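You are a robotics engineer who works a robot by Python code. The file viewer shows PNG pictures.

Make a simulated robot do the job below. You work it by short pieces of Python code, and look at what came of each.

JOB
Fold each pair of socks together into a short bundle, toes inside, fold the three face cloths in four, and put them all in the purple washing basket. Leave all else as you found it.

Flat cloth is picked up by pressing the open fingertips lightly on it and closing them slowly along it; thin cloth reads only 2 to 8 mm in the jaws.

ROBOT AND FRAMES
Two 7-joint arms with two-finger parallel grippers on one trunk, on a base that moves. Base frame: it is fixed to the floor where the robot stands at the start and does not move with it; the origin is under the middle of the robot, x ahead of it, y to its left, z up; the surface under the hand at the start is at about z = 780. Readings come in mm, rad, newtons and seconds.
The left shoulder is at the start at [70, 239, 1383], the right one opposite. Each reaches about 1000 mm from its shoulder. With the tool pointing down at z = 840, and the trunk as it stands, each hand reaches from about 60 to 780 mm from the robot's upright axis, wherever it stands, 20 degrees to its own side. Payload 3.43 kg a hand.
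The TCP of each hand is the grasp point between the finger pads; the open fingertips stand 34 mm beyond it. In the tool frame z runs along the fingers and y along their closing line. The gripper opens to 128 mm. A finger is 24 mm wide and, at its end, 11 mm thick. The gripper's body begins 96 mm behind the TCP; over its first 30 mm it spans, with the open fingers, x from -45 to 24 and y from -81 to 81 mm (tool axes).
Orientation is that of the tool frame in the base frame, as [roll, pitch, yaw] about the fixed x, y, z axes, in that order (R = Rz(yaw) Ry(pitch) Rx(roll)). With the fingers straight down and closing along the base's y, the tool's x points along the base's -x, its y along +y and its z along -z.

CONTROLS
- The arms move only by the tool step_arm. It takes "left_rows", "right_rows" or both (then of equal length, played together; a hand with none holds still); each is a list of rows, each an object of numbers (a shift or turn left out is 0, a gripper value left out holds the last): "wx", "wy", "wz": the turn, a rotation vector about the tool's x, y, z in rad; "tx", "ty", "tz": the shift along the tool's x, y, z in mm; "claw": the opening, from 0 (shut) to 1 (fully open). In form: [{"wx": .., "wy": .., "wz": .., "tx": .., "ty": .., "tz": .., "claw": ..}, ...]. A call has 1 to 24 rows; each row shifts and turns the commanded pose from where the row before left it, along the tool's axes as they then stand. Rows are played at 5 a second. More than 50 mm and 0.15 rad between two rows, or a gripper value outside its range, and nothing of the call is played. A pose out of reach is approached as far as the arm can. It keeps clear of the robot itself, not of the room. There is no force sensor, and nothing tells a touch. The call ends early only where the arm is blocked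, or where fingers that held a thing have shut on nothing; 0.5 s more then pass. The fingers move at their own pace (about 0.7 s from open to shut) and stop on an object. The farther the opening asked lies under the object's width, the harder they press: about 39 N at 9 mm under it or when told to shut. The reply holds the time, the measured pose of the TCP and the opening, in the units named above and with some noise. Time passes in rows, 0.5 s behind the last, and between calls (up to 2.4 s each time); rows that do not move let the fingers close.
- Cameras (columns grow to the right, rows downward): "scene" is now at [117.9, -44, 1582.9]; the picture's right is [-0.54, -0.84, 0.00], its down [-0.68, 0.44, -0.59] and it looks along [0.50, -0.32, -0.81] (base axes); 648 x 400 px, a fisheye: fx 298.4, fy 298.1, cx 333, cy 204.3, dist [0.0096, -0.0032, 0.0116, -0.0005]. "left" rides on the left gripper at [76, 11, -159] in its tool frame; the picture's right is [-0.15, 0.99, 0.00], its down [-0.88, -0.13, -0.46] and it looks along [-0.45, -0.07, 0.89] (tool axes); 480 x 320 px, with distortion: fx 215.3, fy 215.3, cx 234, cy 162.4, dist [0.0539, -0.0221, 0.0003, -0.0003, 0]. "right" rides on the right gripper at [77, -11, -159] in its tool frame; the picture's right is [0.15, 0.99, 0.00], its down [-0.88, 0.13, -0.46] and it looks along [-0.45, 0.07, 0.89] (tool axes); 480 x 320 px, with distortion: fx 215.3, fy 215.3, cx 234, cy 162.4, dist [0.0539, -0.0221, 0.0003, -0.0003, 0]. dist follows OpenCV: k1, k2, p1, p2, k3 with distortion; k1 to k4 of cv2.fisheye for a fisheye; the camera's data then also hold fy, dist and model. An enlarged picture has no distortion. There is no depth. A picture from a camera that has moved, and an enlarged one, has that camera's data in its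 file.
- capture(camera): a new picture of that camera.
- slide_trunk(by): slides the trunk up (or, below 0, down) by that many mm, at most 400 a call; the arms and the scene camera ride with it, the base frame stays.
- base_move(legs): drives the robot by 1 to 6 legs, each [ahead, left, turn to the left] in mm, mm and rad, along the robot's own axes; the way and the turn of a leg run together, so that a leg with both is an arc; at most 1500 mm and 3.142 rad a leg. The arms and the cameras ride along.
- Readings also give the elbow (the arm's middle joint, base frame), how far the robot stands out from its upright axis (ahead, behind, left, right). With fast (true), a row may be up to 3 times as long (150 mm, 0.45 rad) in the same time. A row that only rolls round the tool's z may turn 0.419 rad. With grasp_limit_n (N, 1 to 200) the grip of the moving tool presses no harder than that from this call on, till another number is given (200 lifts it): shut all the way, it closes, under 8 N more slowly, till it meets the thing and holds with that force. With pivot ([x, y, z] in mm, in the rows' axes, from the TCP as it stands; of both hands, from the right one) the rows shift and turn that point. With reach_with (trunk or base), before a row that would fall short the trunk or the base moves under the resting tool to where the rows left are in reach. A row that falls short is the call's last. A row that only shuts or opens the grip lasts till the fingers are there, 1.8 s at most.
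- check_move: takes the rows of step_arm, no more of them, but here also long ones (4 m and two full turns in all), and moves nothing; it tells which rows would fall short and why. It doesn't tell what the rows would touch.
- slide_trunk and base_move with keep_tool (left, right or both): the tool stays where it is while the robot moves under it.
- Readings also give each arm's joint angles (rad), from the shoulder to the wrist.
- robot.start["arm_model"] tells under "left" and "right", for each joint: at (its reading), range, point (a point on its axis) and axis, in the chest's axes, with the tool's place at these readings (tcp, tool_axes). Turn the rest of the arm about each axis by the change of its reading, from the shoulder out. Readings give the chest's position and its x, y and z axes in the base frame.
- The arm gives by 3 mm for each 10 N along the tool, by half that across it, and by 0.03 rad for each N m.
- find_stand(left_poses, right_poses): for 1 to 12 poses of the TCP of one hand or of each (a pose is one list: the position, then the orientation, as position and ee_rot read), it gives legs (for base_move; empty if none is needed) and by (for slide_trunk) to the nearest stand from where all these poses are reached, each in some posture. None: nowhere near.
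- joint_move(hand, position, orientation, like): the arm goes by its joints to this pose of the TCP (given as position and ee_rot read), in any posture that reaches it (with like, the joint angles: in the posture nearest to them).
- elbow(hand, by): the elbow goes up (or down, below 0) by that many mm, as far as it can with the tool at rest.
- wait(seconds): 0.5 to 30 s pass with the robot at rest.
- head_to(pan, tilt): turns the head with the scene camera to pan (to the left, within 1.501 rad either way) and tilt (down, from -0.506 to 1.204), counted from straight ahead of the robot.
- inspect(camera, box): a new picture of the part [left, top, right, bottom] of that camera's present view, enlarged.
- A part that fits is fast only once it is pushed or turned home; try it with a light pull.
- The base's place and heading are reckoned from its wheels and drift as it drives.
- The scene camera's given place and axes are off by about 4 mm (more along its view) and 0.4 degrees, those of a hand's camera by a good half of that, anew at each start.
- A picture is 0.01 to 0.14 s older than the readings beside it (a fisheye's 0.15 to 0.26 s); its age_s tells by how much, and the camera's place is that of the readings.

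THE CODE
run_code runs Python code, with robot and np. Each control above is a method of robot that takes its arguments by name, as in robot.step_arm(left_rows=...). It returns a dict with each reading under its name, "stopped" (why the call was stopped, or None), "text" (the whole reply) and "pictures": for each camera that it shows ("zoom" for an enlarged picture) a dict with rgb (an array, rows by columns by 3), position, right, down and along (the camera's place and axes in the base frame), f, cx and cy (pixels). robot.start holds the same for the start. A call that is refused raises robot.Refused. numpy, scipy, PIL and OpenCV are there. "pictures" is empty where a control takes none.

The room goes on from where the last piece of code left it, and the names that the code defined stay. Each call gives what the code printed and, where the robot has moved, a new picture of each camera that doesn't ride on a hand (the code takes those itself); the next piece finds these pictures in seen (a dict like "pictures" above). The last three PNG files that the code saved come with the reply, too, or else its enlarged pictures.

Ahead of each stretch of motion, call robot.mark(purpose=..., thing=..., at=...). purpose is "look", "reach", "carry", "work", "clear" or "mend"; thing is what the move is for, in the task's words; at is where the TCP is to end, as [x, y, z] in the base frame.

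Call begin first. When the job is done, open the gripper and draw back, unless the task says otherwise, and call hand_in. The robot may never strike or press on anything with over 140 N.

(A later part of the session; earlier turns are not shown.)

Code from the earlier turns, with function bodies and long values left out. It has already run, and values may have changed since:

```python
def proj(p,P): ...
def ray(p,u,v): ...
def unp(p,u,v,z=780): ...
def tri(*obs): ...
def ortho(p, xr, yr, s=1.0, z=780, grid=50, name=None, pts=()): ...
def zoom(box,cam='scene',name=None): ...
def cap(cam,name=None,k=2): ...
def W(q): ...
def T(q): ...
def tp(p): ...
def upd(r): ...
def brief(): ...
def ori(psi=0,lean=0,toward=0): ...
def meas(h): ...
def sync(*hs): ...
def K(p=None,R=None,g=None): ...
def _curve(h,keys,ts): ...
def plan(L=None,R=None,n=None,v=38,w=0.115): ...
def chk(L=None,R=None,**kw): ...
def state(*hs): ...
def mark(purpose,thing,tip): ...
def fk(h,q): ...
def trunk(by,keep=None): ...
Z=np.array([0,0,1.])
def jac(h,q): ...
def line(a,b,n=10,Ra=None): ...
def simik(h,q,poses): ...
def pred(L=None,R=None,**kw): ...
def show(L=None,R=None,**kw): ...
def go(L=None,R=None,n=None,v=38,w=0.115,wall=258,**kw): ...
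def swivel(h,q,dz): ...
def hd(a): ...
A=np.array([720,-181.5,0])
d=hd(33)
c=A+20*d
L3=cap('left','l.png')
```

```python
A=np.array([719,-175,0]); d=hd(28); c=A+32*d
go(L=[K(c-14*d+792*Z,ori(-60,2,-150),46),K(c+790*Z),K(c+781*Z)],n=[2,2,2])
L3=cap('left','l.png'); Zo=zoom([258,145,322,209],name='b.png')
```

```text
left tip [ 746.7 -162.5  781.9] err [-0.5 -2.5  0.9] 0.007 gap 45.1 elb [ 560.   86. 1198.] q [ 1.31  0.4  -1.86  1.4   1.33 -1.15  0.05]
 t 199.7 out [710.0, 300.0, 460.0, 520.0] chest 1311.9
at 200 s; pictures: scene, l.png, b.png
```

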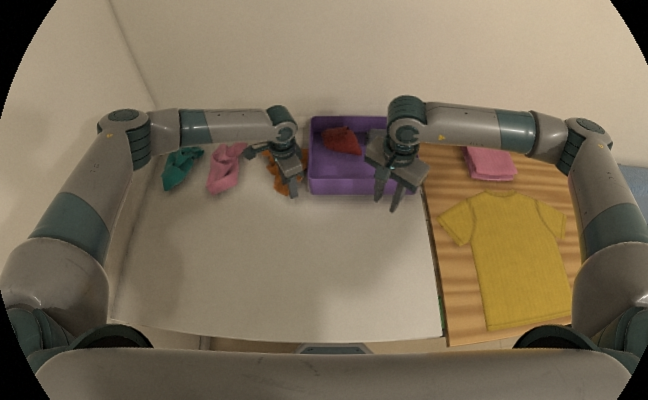

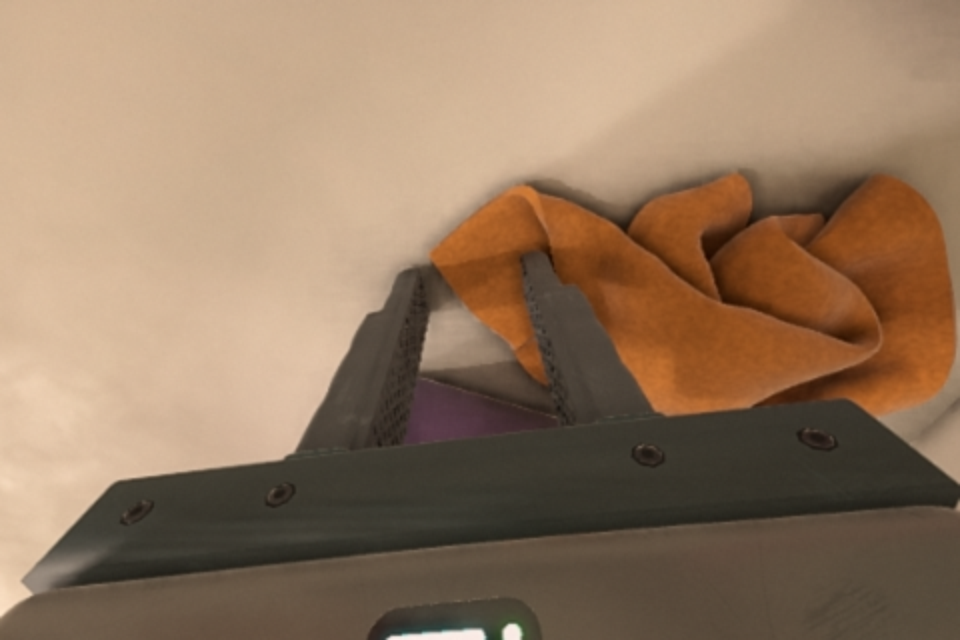

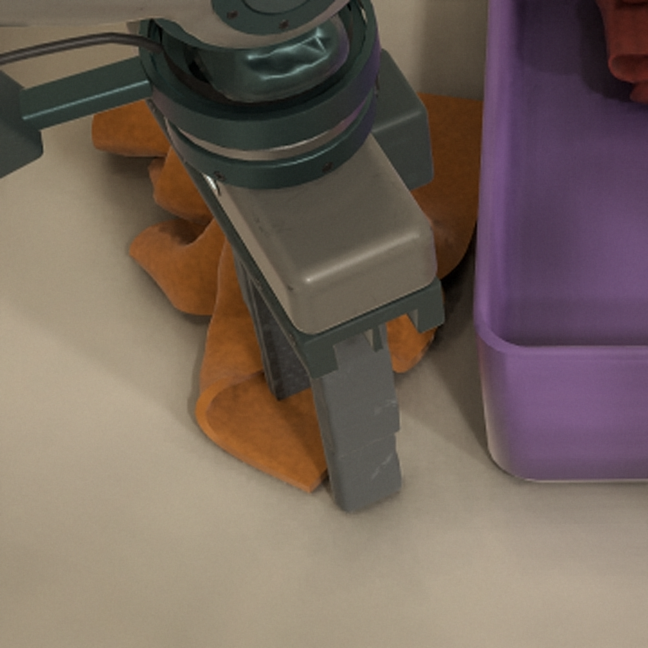

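```python
mark('work','orange face cloth',c+780*Z)
go(L=[K(c+779*Z,ori(-60,3.5,-150)),K(c+779*Z+4*d,None,14),K(None,None,0),K()],n=[1,5,2,1])
L4=cap('left','l2.png'); zl=zoom([180,80,300,200],'left','a.png')
```

```text
left tip [ 751.1 -160.7  782.1] err [ 0.3 -2.6  3.1] 0.009 gap 6.3 elb [ 561.   86. 1198.] q [ 1.31  0.4  -1.87  1.4   1.3  -1.15  0.07]
 t 206.7 out [710.0, 300.0, 460.0, 520.0] chest 1311.9
at 207 s; pictures: scene, l2.png, a.png
```

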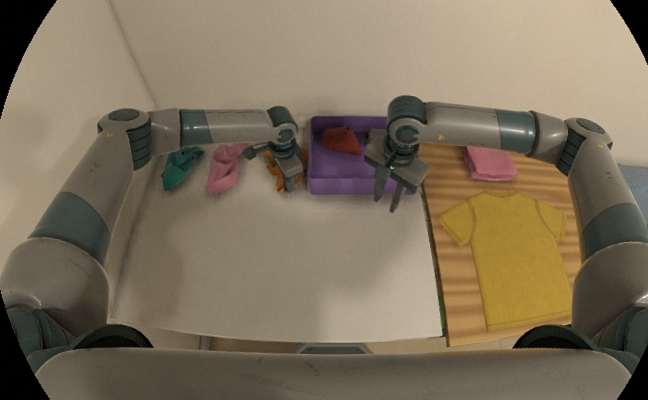

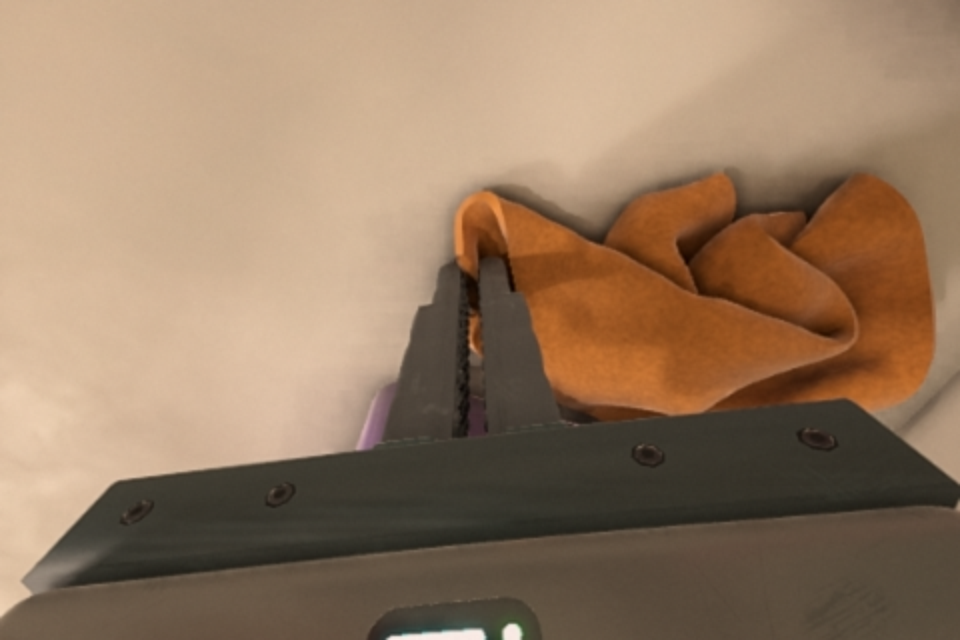

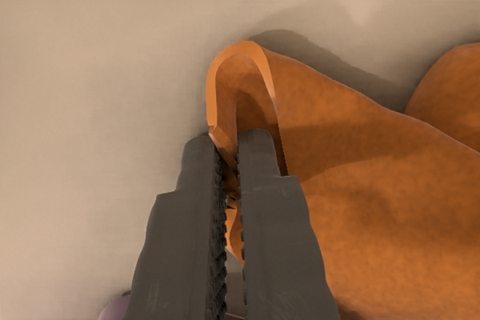

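```python
mark('work','orange face cloth',[440,-135,880])
Lk=[K([725,-150,840],ori(-55)),K([600,-120,915],ori(-25)),K([440,-135,880],ori(10))]
if show(L=Lk,n=[3,6,7]):
    go(L=Lk,n=[3,6,7])
    Z2=zoom([220,140,360,290],name='a.png'); ortho(tp(Z2),(400,900),(-350,100),2,z=783,name='b.png'); R3=cap('right','r.png')
```

```text
left elbow v 95.0 206.0 zmin 1192.0 end [ 503.  194. 1192.] q end [ 1.25  0.68 -1.82  2.48  1.06 -1.5   2.03] |q|max [1.46 0.71 1.86 2.48 1.4  1.5  2.03]
rows 16 every row is in reach
left tip [ 439.  -135.7  877.9] err [-1.  -0.7 -2.1] 0.005 gap 5.5 elb [ 500.  194. 1190.] q [ 1.24  0.68 -1.83  2.48  1.03 -1.5   2.02]
 t 210.4 out [580.0, 300.0, 560.0, 520.0] chest 1312.6
at 211 s; pictures: scene, a.png, b.png, r.png
```

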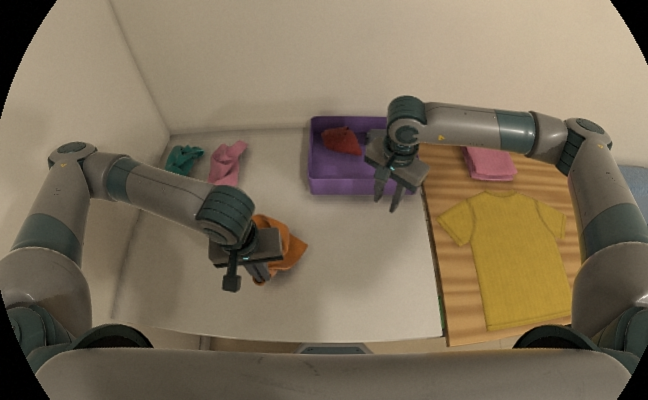

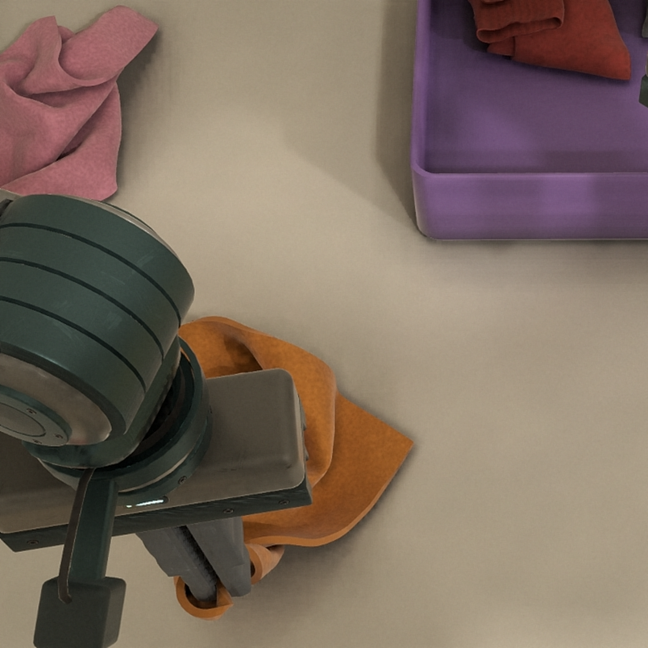

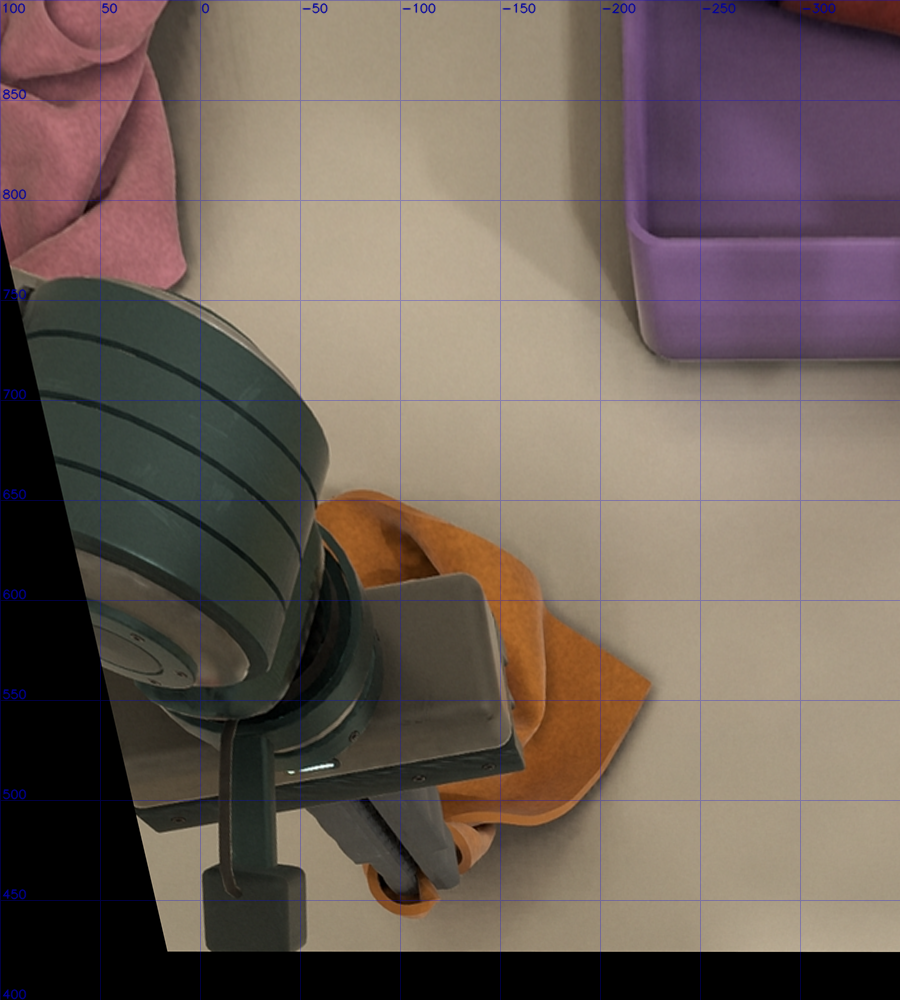

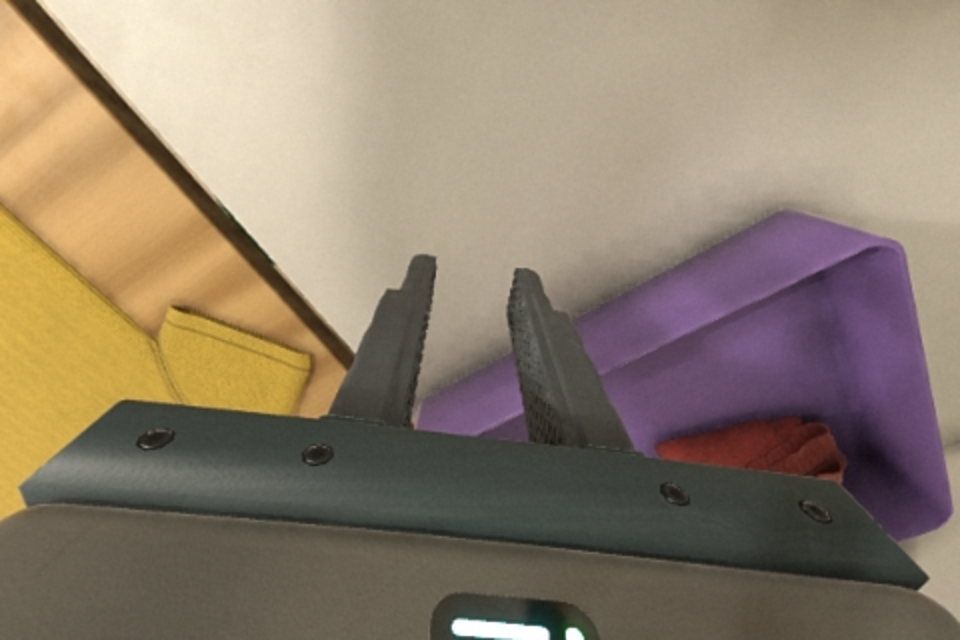

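```python
B=np.array([563,-226,0.]); d=hd(107); c=B+21*d
mark('reach','orange face cloth',c+780*Z)
Lk=[K([438,-133,885],ori(14,14,130)),K([437,-130,890],ori(18,24,130))]
Rk=[K([575,-290,860],ori(0,2,-73),48),K(c+[0,-3,812],ori(17,3.5,-73))]
if show(L=Lk,R=Rk,n=[5,4]):
    go(L=Lk,R=Rk,n=[5,4])
    R3=cap('right','r.png'); ortho(tp(R3),(460,660),(-320,-120),4,z=783,name='a.png',grid=20)
```

```text
left elbow v 199.0 289.0 zmin 1173.0 end [ 397.  289. 1173.] q end [ 1.05  0.98 -1.82  2.67  0.5  -1.27  2.11] |q|max [1.24 0.98 1.83 2.67 1.03 1.5  2.11]
right elbow v -734.0 -554.0 zmin 1161.0 end [ 570. -554. 1161.] q end [ 1.22  0.13 -1.8   1.76 -1.96  1.32 -1.74] |q|max [1.32 0.58 1.8  1.98 1.96 1.45 1.74]
rows 11 left hand would fall short: row 8, 9, 10 (row 8: joint 4 at its end (1 is at the shoulder); short by 3.0 mm and 0.035 rad; the last pose is in reach with the trunk moved by 100.0 mm; with reach_with the robot looks for a place from which the rows are in reach)
at 211 s; pictures: scene
```

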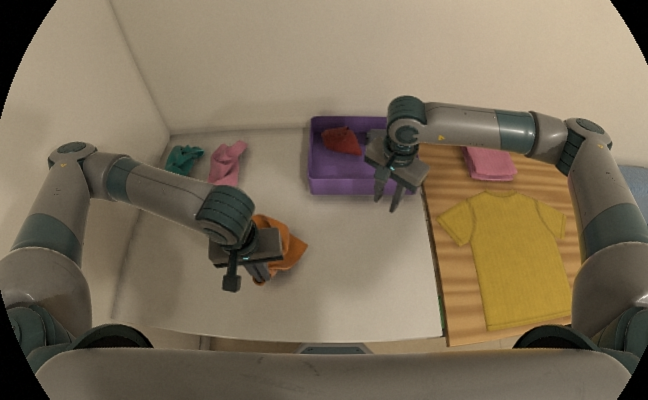

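```python
Rk=[K([575,-290,860],ori(0,2,-73),48),K(c+[0,-3,812],ori(17,3.5,-73)),K(c+780*Z)]
show(R=Rk,n=[5,4,2])
Lk=[K([445,-118,880],ori(10,5,90)),K([450,-105,880],ori(10,10,90)),K()]
show(L=Lk,R=Rk,n=[5,4,2])
```

```text
right elbow v -734.0 -548.0 zmin 1142.0 end [ 563. -548. 1142.] q end [ 1.18  0.12 -1.82  1.69 -1.99  1.28 -1.77] |q|max [1.32 0.58 1.82 1.98 1.99 1.45 1.77]
rows 13 every row is in reach
left elbow v 198.0 274.0 zmin 1192.0 end [ 435.  274. 1210.] q end [ 1.23  0.93 -1.81  2.48  1.03 -1.26  1.8 ] |q|max [1.25 0.93 1.82 2.49 1.05 1.49 2.02]
right elbow v -734.0 -548.0 zmin 1142.0 end [ 563. -548. 1142.] q end [ 1.18  0.12 -1.82  1.69 -1.99  1.28 -1.77] |q|max [1.32 0.58 1.82 1.98 1.99 1.45 1.77]
rows 13 every row is in reach
at 211 s; pictures: scene
```

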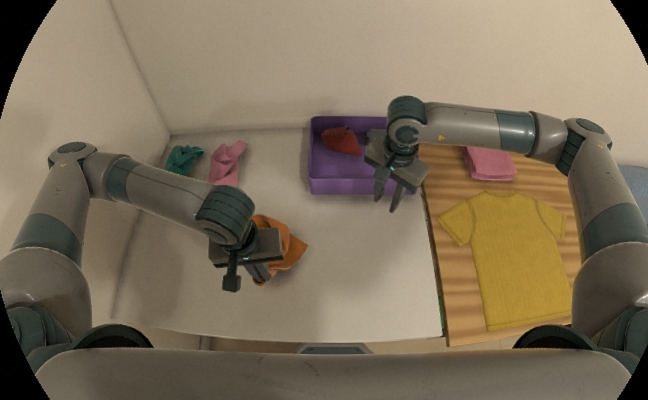

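```python
go(R=[K([575,-290,850],ori(0,2,-73),48),K(c+[0,-3,805],ori(17,3.5,-73))],n=[5,4])
R3=cap('right','r.png'); ortho(tp(R3),(460,660),(-320,-120),4,z=783,name='a.png',grid=20);
```

```text
right tip [ 557.  -208.9  803.6] err [ 0.1  0.1 -1.4] 0.004 gap 48.3 elb [ 567. -555. 1154.] q [ 1.21  0.13 -1.8   1.74 -1.98  1.31 -1.74]
 t 213.3 out [550.0, 300.0, 560.0, 330.0] chest 1312.6
at 214 s; pictures: scene, r.png, a.png
```

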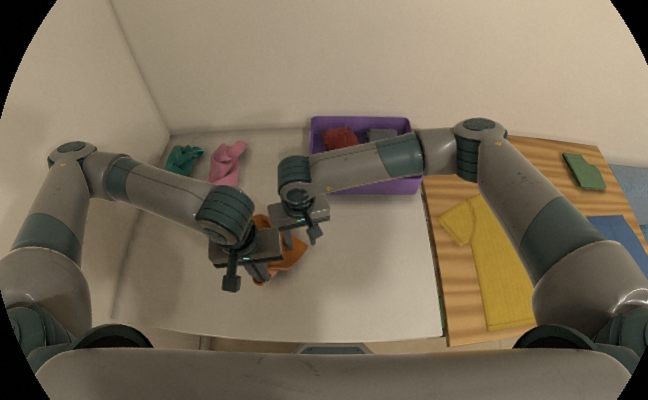

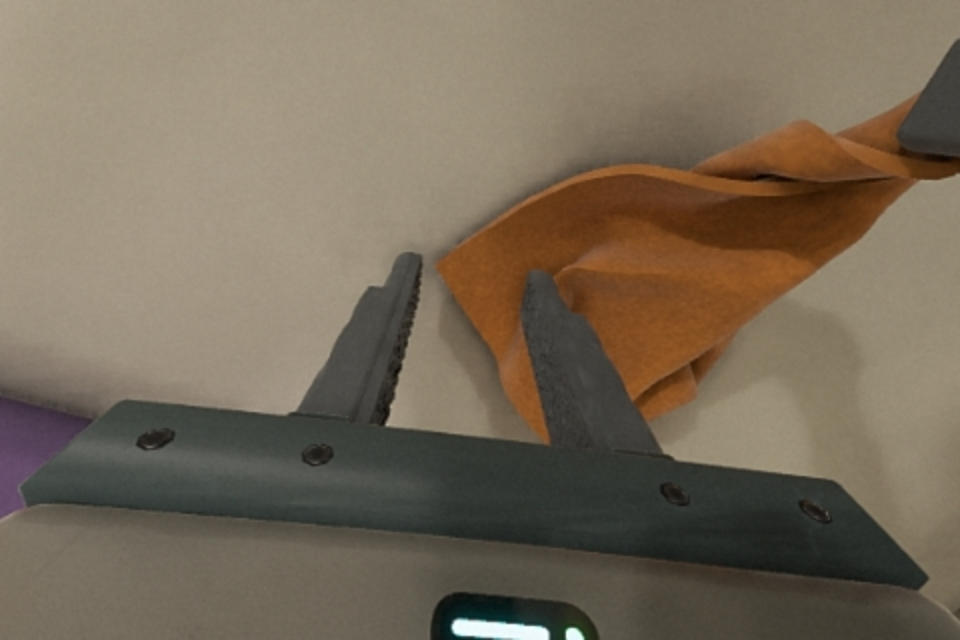

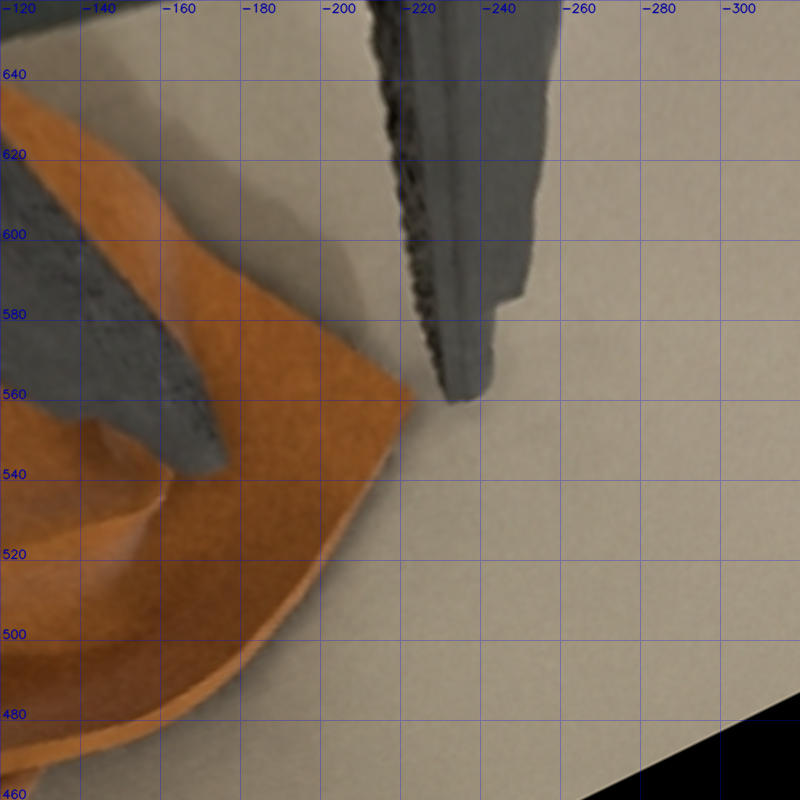

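```python
def pinch(h,tip,head,psi,gap=46,inset=42,z=779,tilt=3.5,shift=4,pre=None,lat=0):
    d=hd(head); c=np.array([tip[0],tip[1],0.])+(inset-gap/2)*d+lat*hd(head+90); Rm=ori(psi,tilt,head+180)
    ks=[K(c+(z+12)*Z,Rm,gap),K(c+z*Z)]
    go(**{h[0].upper():ks},n=[2,2],quiet=True)
    ks=[K(c+z*Z+shift*d,None,12),K(None,None,0),K()]
    go(**{h[0].upper():ks},n=[5,2,1])
    return c+shift*d
mark('work','orange face cloth',[556,-205,779])
pinch('right',[561,-224],105,15)
R3=cap('right','r.png'); zr=zoom([180,80,300,200],'right','a.png')
```

```text
right tip [ 555.5 -198.7  783.9] err [0.4 3.1 4.9] 0.017 gap 6.5 elb [ 562. -547. 1139.] q [ 1.17  0.11 -1.81  1.7  -2.01  1.28 -1.72]
 t 223.6 out [550.0, 300.0, 560.0, 320.0] chest 1312.7
at 224 s; pictures: scene, r.png, a.png
```

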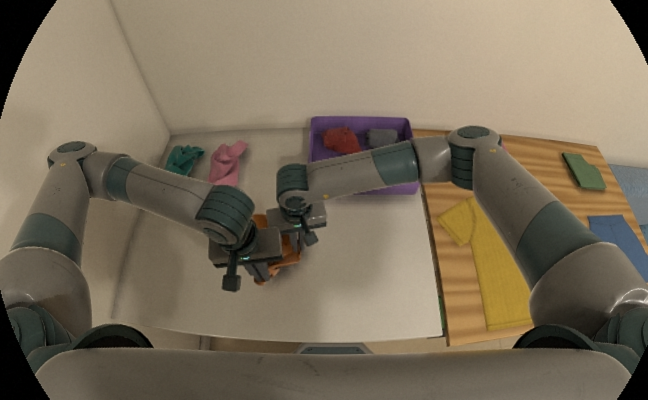

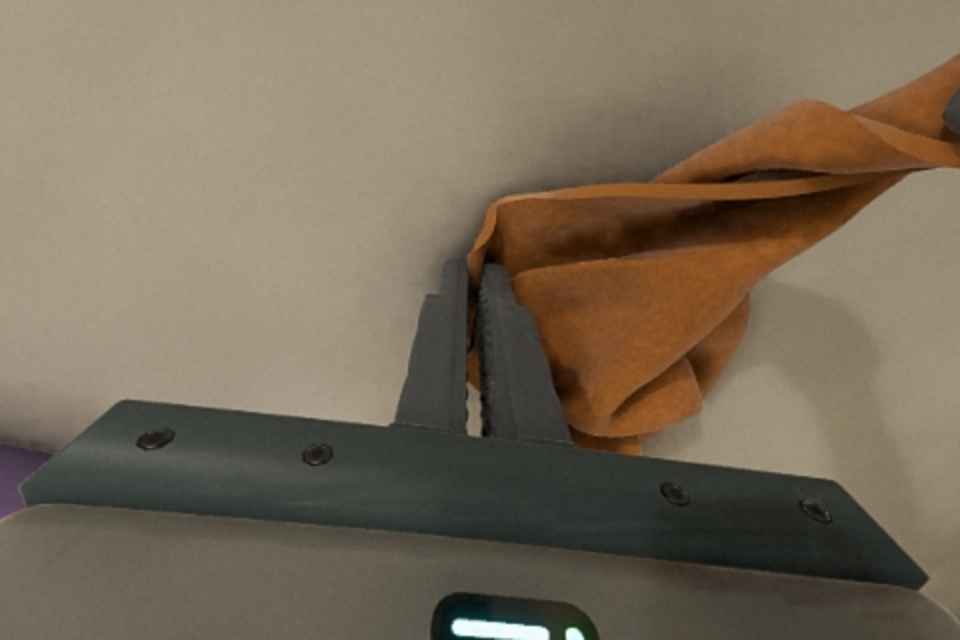

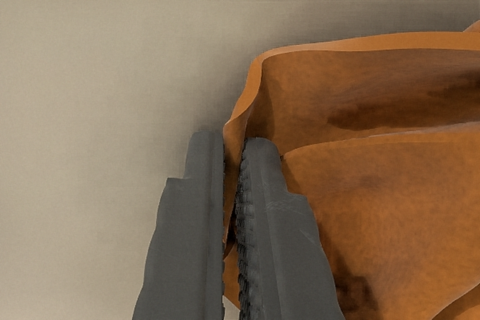

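```python
mark('work','orange face cloth',[590,-400,1100])
Lk=[K([470,-140,900],ori(18)),K([540,-160,950],ori(38)),K([590,-182,1000],ori(55))]
Rk=[K([562,-245,845],ori(2)),K([578,-335,930],ori(-28)),K([590,-398,1000],ori(-55))]
if show(L=Lk,R=Rk,n=[3,5,5]):
    go(L=Lk,R=Rk,n=[3,5,5]); trunk(110)
    Z2=zoom([250,130,420,300],name='a.png'); L3=cap('left','l.png'); R3=cap('right','r.png')
```

```text
left elbow v 154.0 194.0 zmin 1196.0 end [ 546.  154. 1270.] q end [ 1.46  0.56 -1.55  2.11  1.47 -1.59  2.51] |q|max [1.46 0.67 1.81 2.46 1.47 1.59 2.51]
right elbow v -733.0 -553.0 zmin 1150.0 end [ 541. -733. 1262.] q end [ 1.42  0.58 -1.51  2.11 -1.68  1.61 -0.65] |q|max [1.42 0.58 1.8  2.11 1.99 1.61 1.66]
rows 13 every row is in reach
left tip [ 588.7 -183.3  998.4] err [-1.3 -1.3 -1.6] 0.009 gap 5.5 elb [ 545.  154. 1267.] q [ 1.44  0.57 -1.54  2.13  1.45 -1.59  2.52]
right tip [ 589.7 -398.3  998.8] err [-0.3 -0.3 -1.2] 0.006 gap 6.1 elb [ 543. -734. 1257.] q [ 1.42  0.57 -1.51  2.13 -1.7   1.62 -0.63]
 t 226.9 out [560.0, 300.0, 510.0, 510.0] chest 1313.1
left tip [ 589.3 -183.3 1107.8] err [ -0.7  -1.3 107.8] 0.009 gap 5.5 elb [ 545.  154. 1379.] q [ 1.45  0.57 -1.55  2.14  1.45 -1.58  2.52]
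right tip [ 590.1 -397.7 1107.7] err [1.000e-01 3.000e-01 1.077e+02] 0.003 gap 6.1 elb [ 544. -733. 1371.] q [ 1.43  0.57 -1.52  2.12 -1.69  1.61 -0.63]
 t 229.2 out [560.0, 300.0, 510.0, 510.0] chest 1421.7
at 232 s; pictures: scene, a.png, l.png, r.png
```

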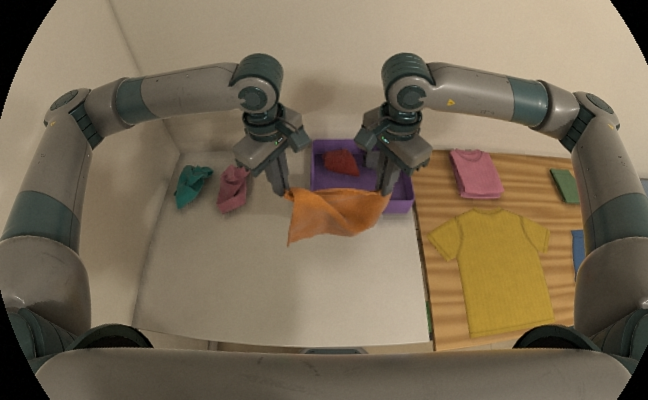

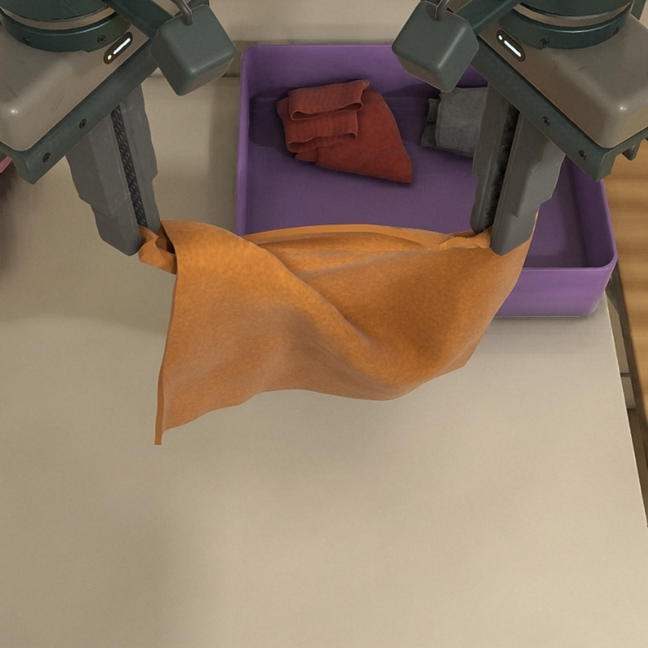

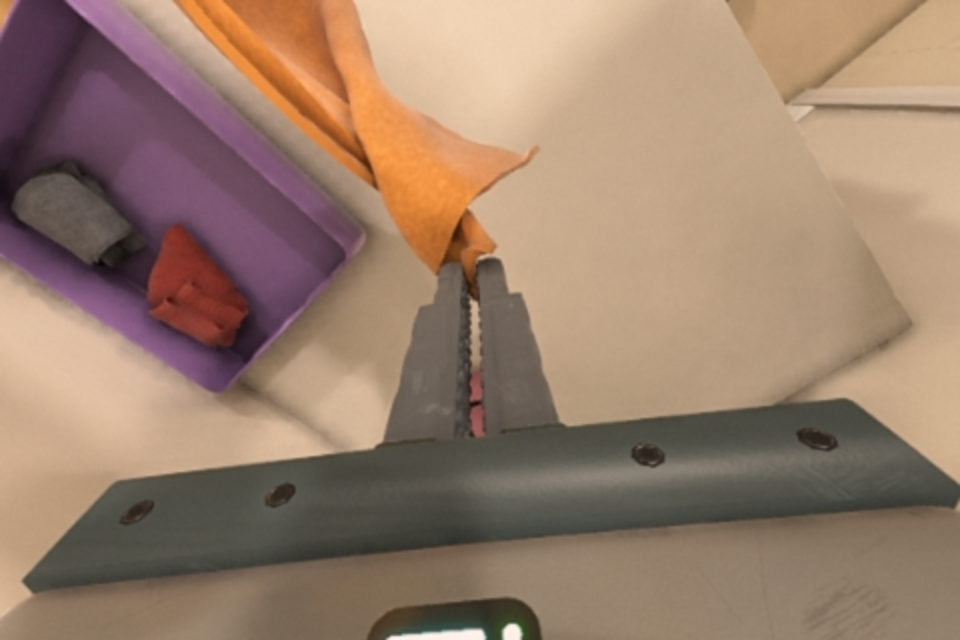

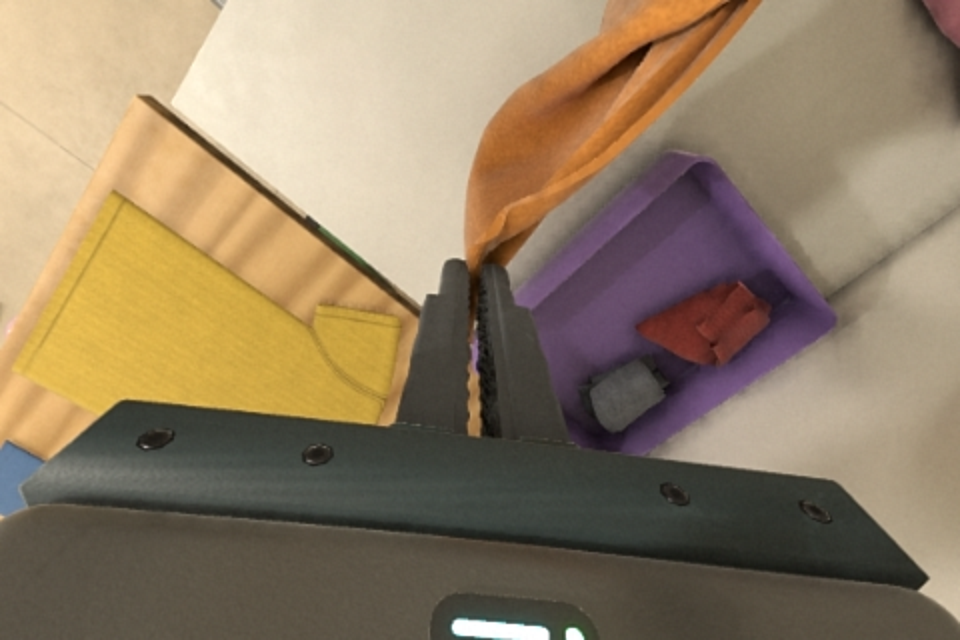

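```python
Za=zoom([272,170,342,240],name='a.png'); zl=zoom([150,40,290,180],'left','b.png'); Zb=zoom([335,170,405,240],name='c.png')
```

```text
at 232 s; pictures: a.png, b.png, c.png
```

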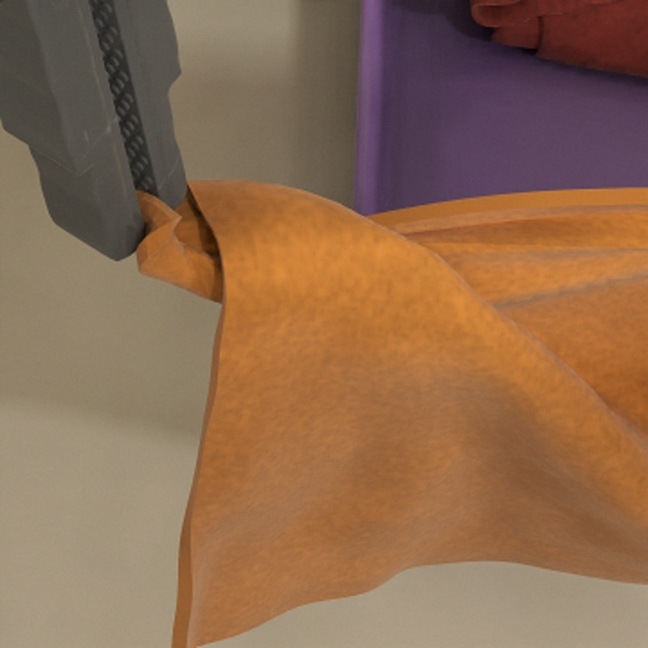

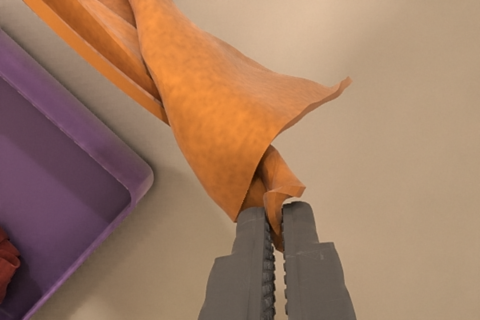

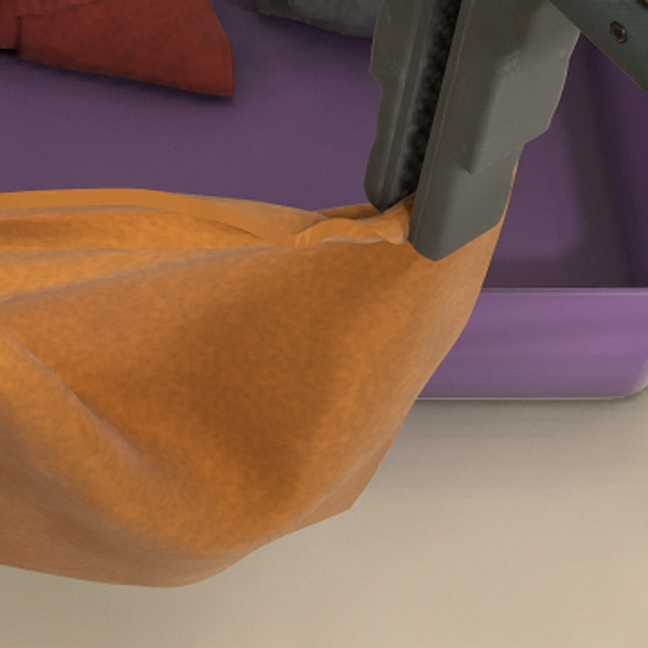

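```python
Lk=[K([590,-205,1150],ori(20)),K([590,-212,1185],ori(-40)),K(None,ori(-140)),K(None,ori(-240))]
Rk=[K([590,-388,1085],ori(-55,14,-90)),K([590,-372,1075],ori(-55,25,-90)),K(),K()]
show(L=Lk,R=Rk,w=0.14)
```

```text
left elbow v 122.0 150.0 zmin 1382.0 end [ 566.  122. 1410.] q end [ 1.53  0.48 -1.42  2.09  1.61 -1.71 -2.58] |q|max [1.58 0.56 1.55 2.13 1.63 1.71 2.58]
right elbow v -806.0 -741.0 zmin 1313.0 end [ 479. -806. 1313.] q end [ 1.21  0.78 -1.41  2.15 -1.73  1.2  -0.86] |q|max [1.41 0.78 1.51 2.15 1.73 1.58 0.86]
rows 41 every row is in reach
at 232 s; pictures: scene
```

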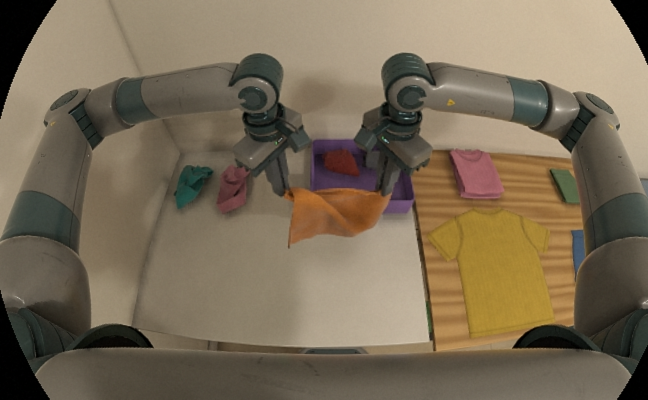

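```python
mark('mend','orange face cloth',[590,-212,1185])
go(L=Lk[:3],R=Rk[:3],w=0.14)
Z2=zoom([250,110,420,280],name='a.png'); L3=cap('left','l.png'); R3=cap('right','r.png')
```

```text
left tip [ 589.8 -211.4 1185.3] err [-0.2  0.6  0.3] 0.01 gap 5.2 elb [ 562.  123. 1416.] q [ 1.54  0.5  -1.43  2.09  1.61 -1.69 -0.84]
right tip [ 589.6 -373.1 1075.9] err [-0.4 -1.1  0.9] 0.005 gap 6.1 elb [ 479. -807. 1311.] q [ 1.21  0.77 -1.41  2.15 -1.74  1.21 -0.86]
 t 239.5 out [580.0, 300.0, 480.0, 590.0] chest 1423.0
at 242 s; pictures: scene, a.png, l.png, r.png
```

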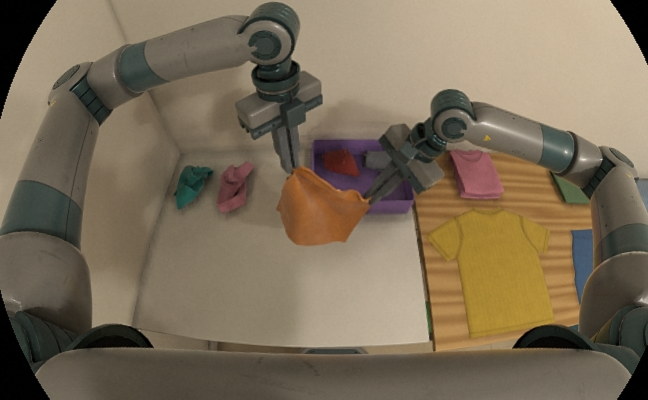

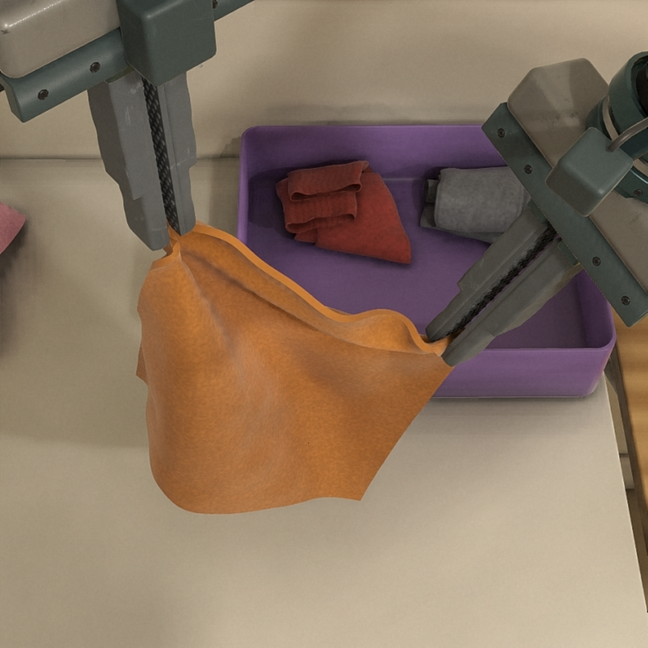

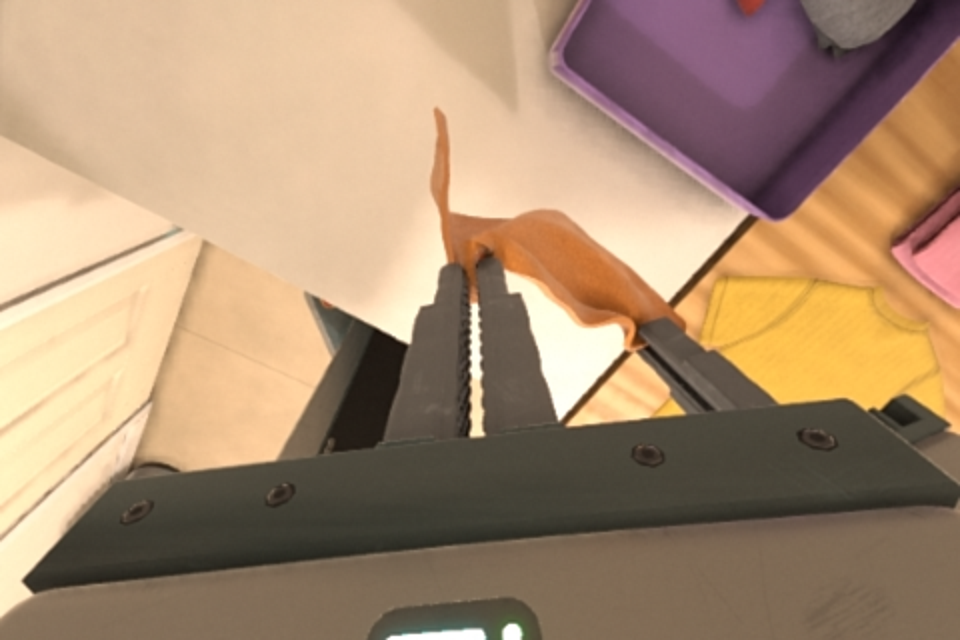

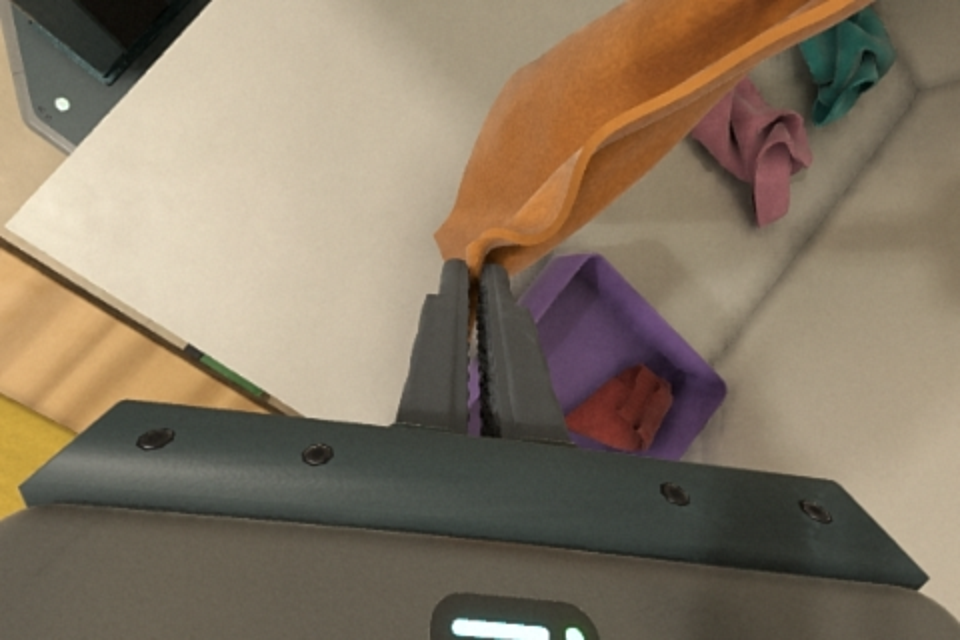

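```python
zl=zoom([190,80,290,180],'left','b.png'); Za=zoom([272,150,322,200],name='a.png')
```

```text
at 242 s; pictures: b.png, a.png
```

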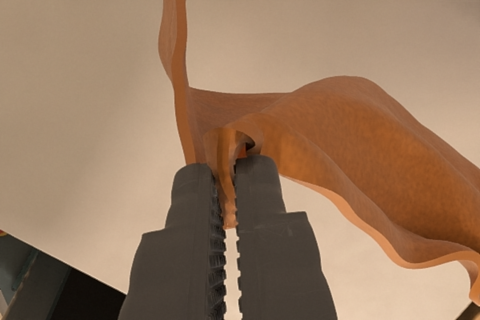

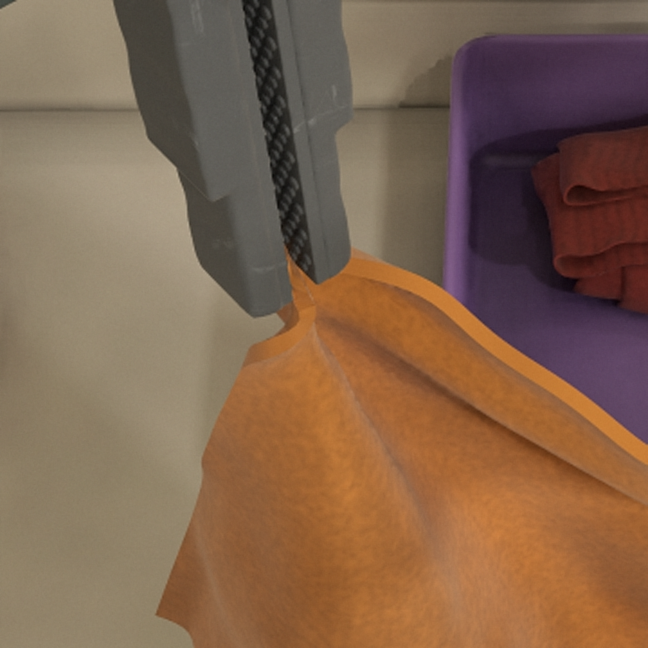

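```python
mark('work','orange face cloth',[590,-172,1110])
Lk=[K([590,-190,1160],ori(-195)),K([590,-172,1110],ori(-245))]
Rk=[K([590,-395,1095],ori(-60,12,-90)),K([590,-408,1110],ori(-68))]
if show(L=Lk,R=Rk,w=0.14):
    go(L=Lk,R=Rk,w=0.14)
    Z2=zoom([250,130,420,300],name='a.png'); L3=cap('left','l.png'); R3=cap('right','r.png')
```

```text
left elbow v 124.0 163.0 zmin 1372.0 end [ 541.  163. 1372.] q end [ 1.43  0.59 -1.52  2.13  1.46 -1.61 -2.74] |q|max [1.54 0.59 1.52 2.13 1.61 1.69 2.74]
right elbow v -804.0 -742.0 zmin 1314.0 end [ 539. -742. 1369.] q end [ 1.42  0.6  -1.5   2.13 -1.69  1.62 -0.43] |q|max [1.42 0.77 1.5  2.16 1.74 1.62 0.85]
rows 16 every row is in reach
left tip [ 589.  -172.6 1110.8] err [-1.  -0.6  0.8] 0.014 gap 5.0 elb [ 538.  164. 1373.] q [ 1.43  0.6  -1.51  2.13  1.46 -1.61 -2.76]
right tip [ 589.5 -407.5 1110.5] err [-0.5  0.5  0.5] 0.004 gap 6.1 elb [ 538. -743. 1368.] q [ 1.42  0.59 -1.5   2.14 -1.7   1.62 -0.42]
 t 245.4 out [560.0, 300.0, 520.0, 520.0] chest 1422.8
at 246 s; pictures: scene, a.png, l.png, r.png
```

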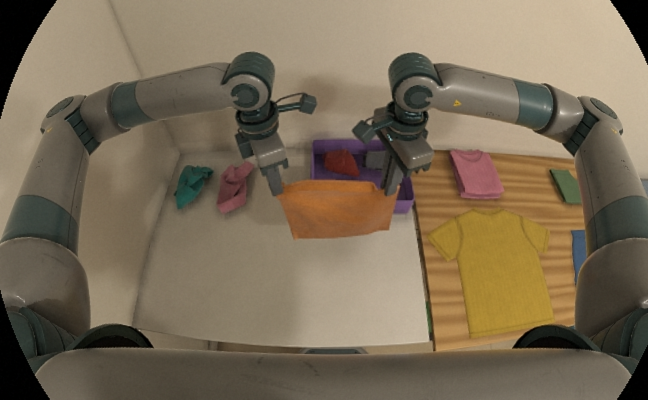

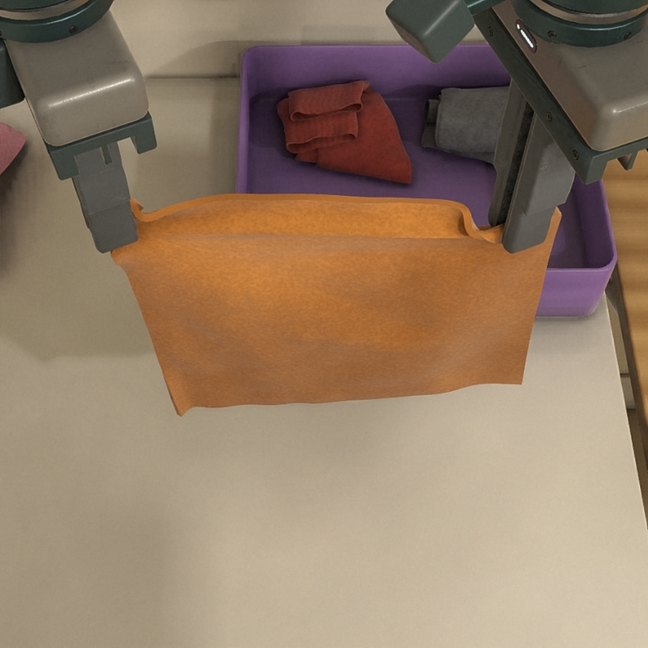

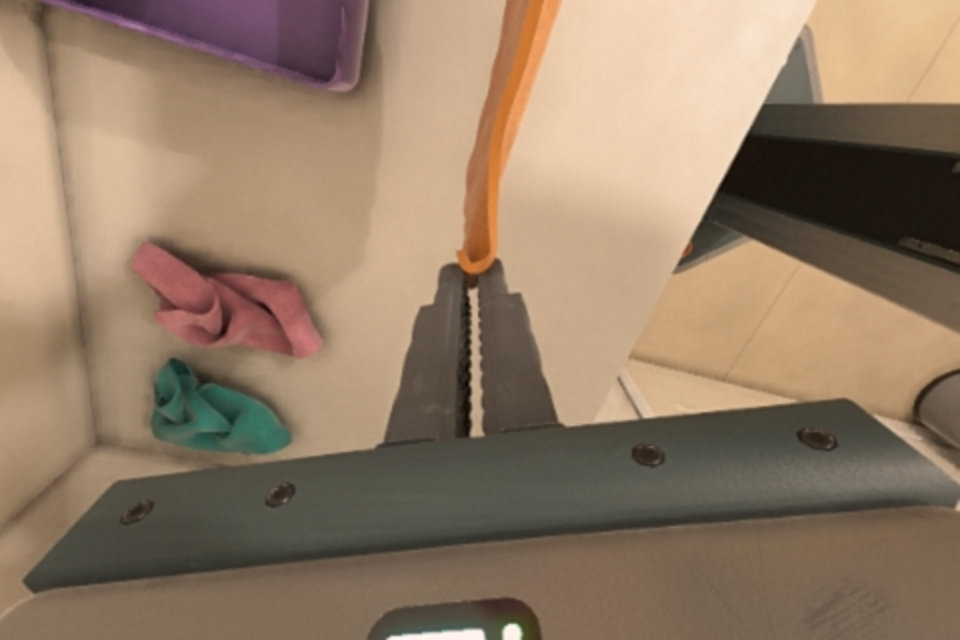

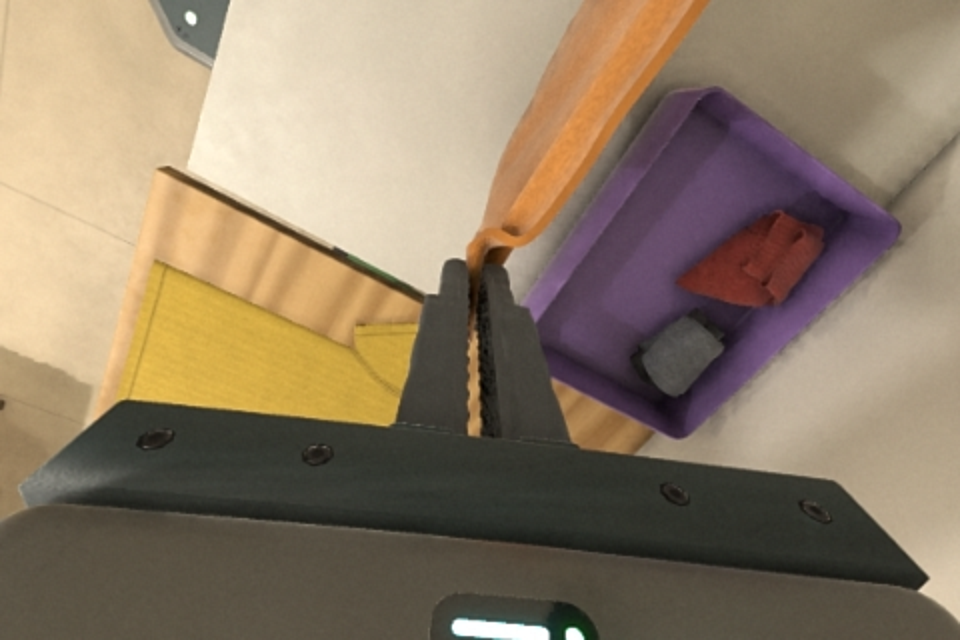

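```python
def onu(p,x,y,u):
    o,d=ray(tp(p),x,y); return (o+d*(u-o[0])/d[0]).round(1)
for q in [(181,415),(522,383),(350,402),(330,197),(113,255),(560,213),(230,197),(455,203)]:
    print(q,onu(Z2,*q,580),onu(Z2,*q,590),onu(Z2,*q,600))
print(proj(tp(Z2),[meas('left')[0],meas('right')[0]]))
```

```text
(181, 415) [ 580.  -187.9  873.7] [ 590.  -185.   852.7] [ 600.  -182.1  831.6]
(522, 383) [ 580.  -440.2  927. ] [ 590.  -444.4  907.5] [ 600.  -448.6  887.9]
(350, 402) [ 580.  -316.6  896.1] [ 590.  -317.4  875.6] [ 600.  -318.1  855.2]
(330, 197) [ 580.  -298.9 1149.9] [ 590.  -299.1 1136.6] [ 600.  -299.3 1123.3]
(113, 255) [ 580.  -171.  1093.1] [ 590.  -167.6 1078.2] [ 600.  -164.2 1063.3]
(560, 213) [ 580.  -427.6 1135. ] [ 590.  -431.5 1121.3] [ 600.  -435.4 1107.6]
(230, 197) [ 580.  -244.2 1149.9] [ 590.  -242.8 1136.6] [ 600.  -241.5 1123.4]
(455, 203) [ 580.  -367.9 1144.3] [ 590.  -370.1 1130.9] [ 600.  -372.3 1117.5]
[[112.27580523 225.1812207 ]
 [515.38198202 224.51658755]]
at 246 s; pictures: none, as the robot has not moved
```

```python
def both(pts,vl,vr,RL=None,RR=None):
    Lk=[K([u,vl,z],None if RL is None else RL[i]) for i,(u,z) in enumerate(pts)]
    Rk=[K([u,vr,z],None if RR is None else RR[i]) for i,(u,z) in enumerate(pts)]
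    return Lk,Rk
mark('work','orange face cloth',[645,-408,912])
Lk,Rk=both([(475,1062),(520,1022),(585,965),(645,912)],-172,-408)
if show(L=Lk,R=Rk,n=[7,4,4,4]):
    go(L=Lk,R=Rk,n=[7,4,4,4])
    Z2=zoom([250,170,420,320],name='a.png'); ortho(tp(Z2),(420,760),(-500,-80),2.5,z=783,name='b.png',grid=20)
```

```text
left elbow v 119.0 166.0 zmin 1290.0 end [ 557.  119. 1334.] q end [ 1.38  0.47 -1.97  1.76  1.29 -1.14 -2.89] |q|max [1.42 0.6  1.97 2.44 1.45 1.62 2.89]
right elbow v -746.0 -714.0 zmin 1269.0 end [ 525. -714. 1269.] q end [ 1.17  0.52 -1.66  1.76 -1.98  1.36 -0.66] |q|max [1.41 0.61 1.66 2.44 1.98 1.63 0.66]
rows 19 every row is in reach
left tip [ 642.4 -171.5  912.3] err [-2.6  0.5  0.3] 0.011 gap 5.0 elb [ 525.  137. 1271.] q [ 1.17  0.53 -1.68  1.77  1.17 -1.34 -2.98]
right tip [ 644.3 -407.3  913.8] err [-0.7  0.7  1.8] 0.004 gap 6.1 elb [ 525. -716. 1269.] q [ 1.17  0.52 -1.66  1.77 -1.98  1.36 -0.65]
 t 250.5 out [610.0, 300.0, 500.0, 490.0] chest 1423.6
at 251 s; pictures: scene, a.png, b.png
```

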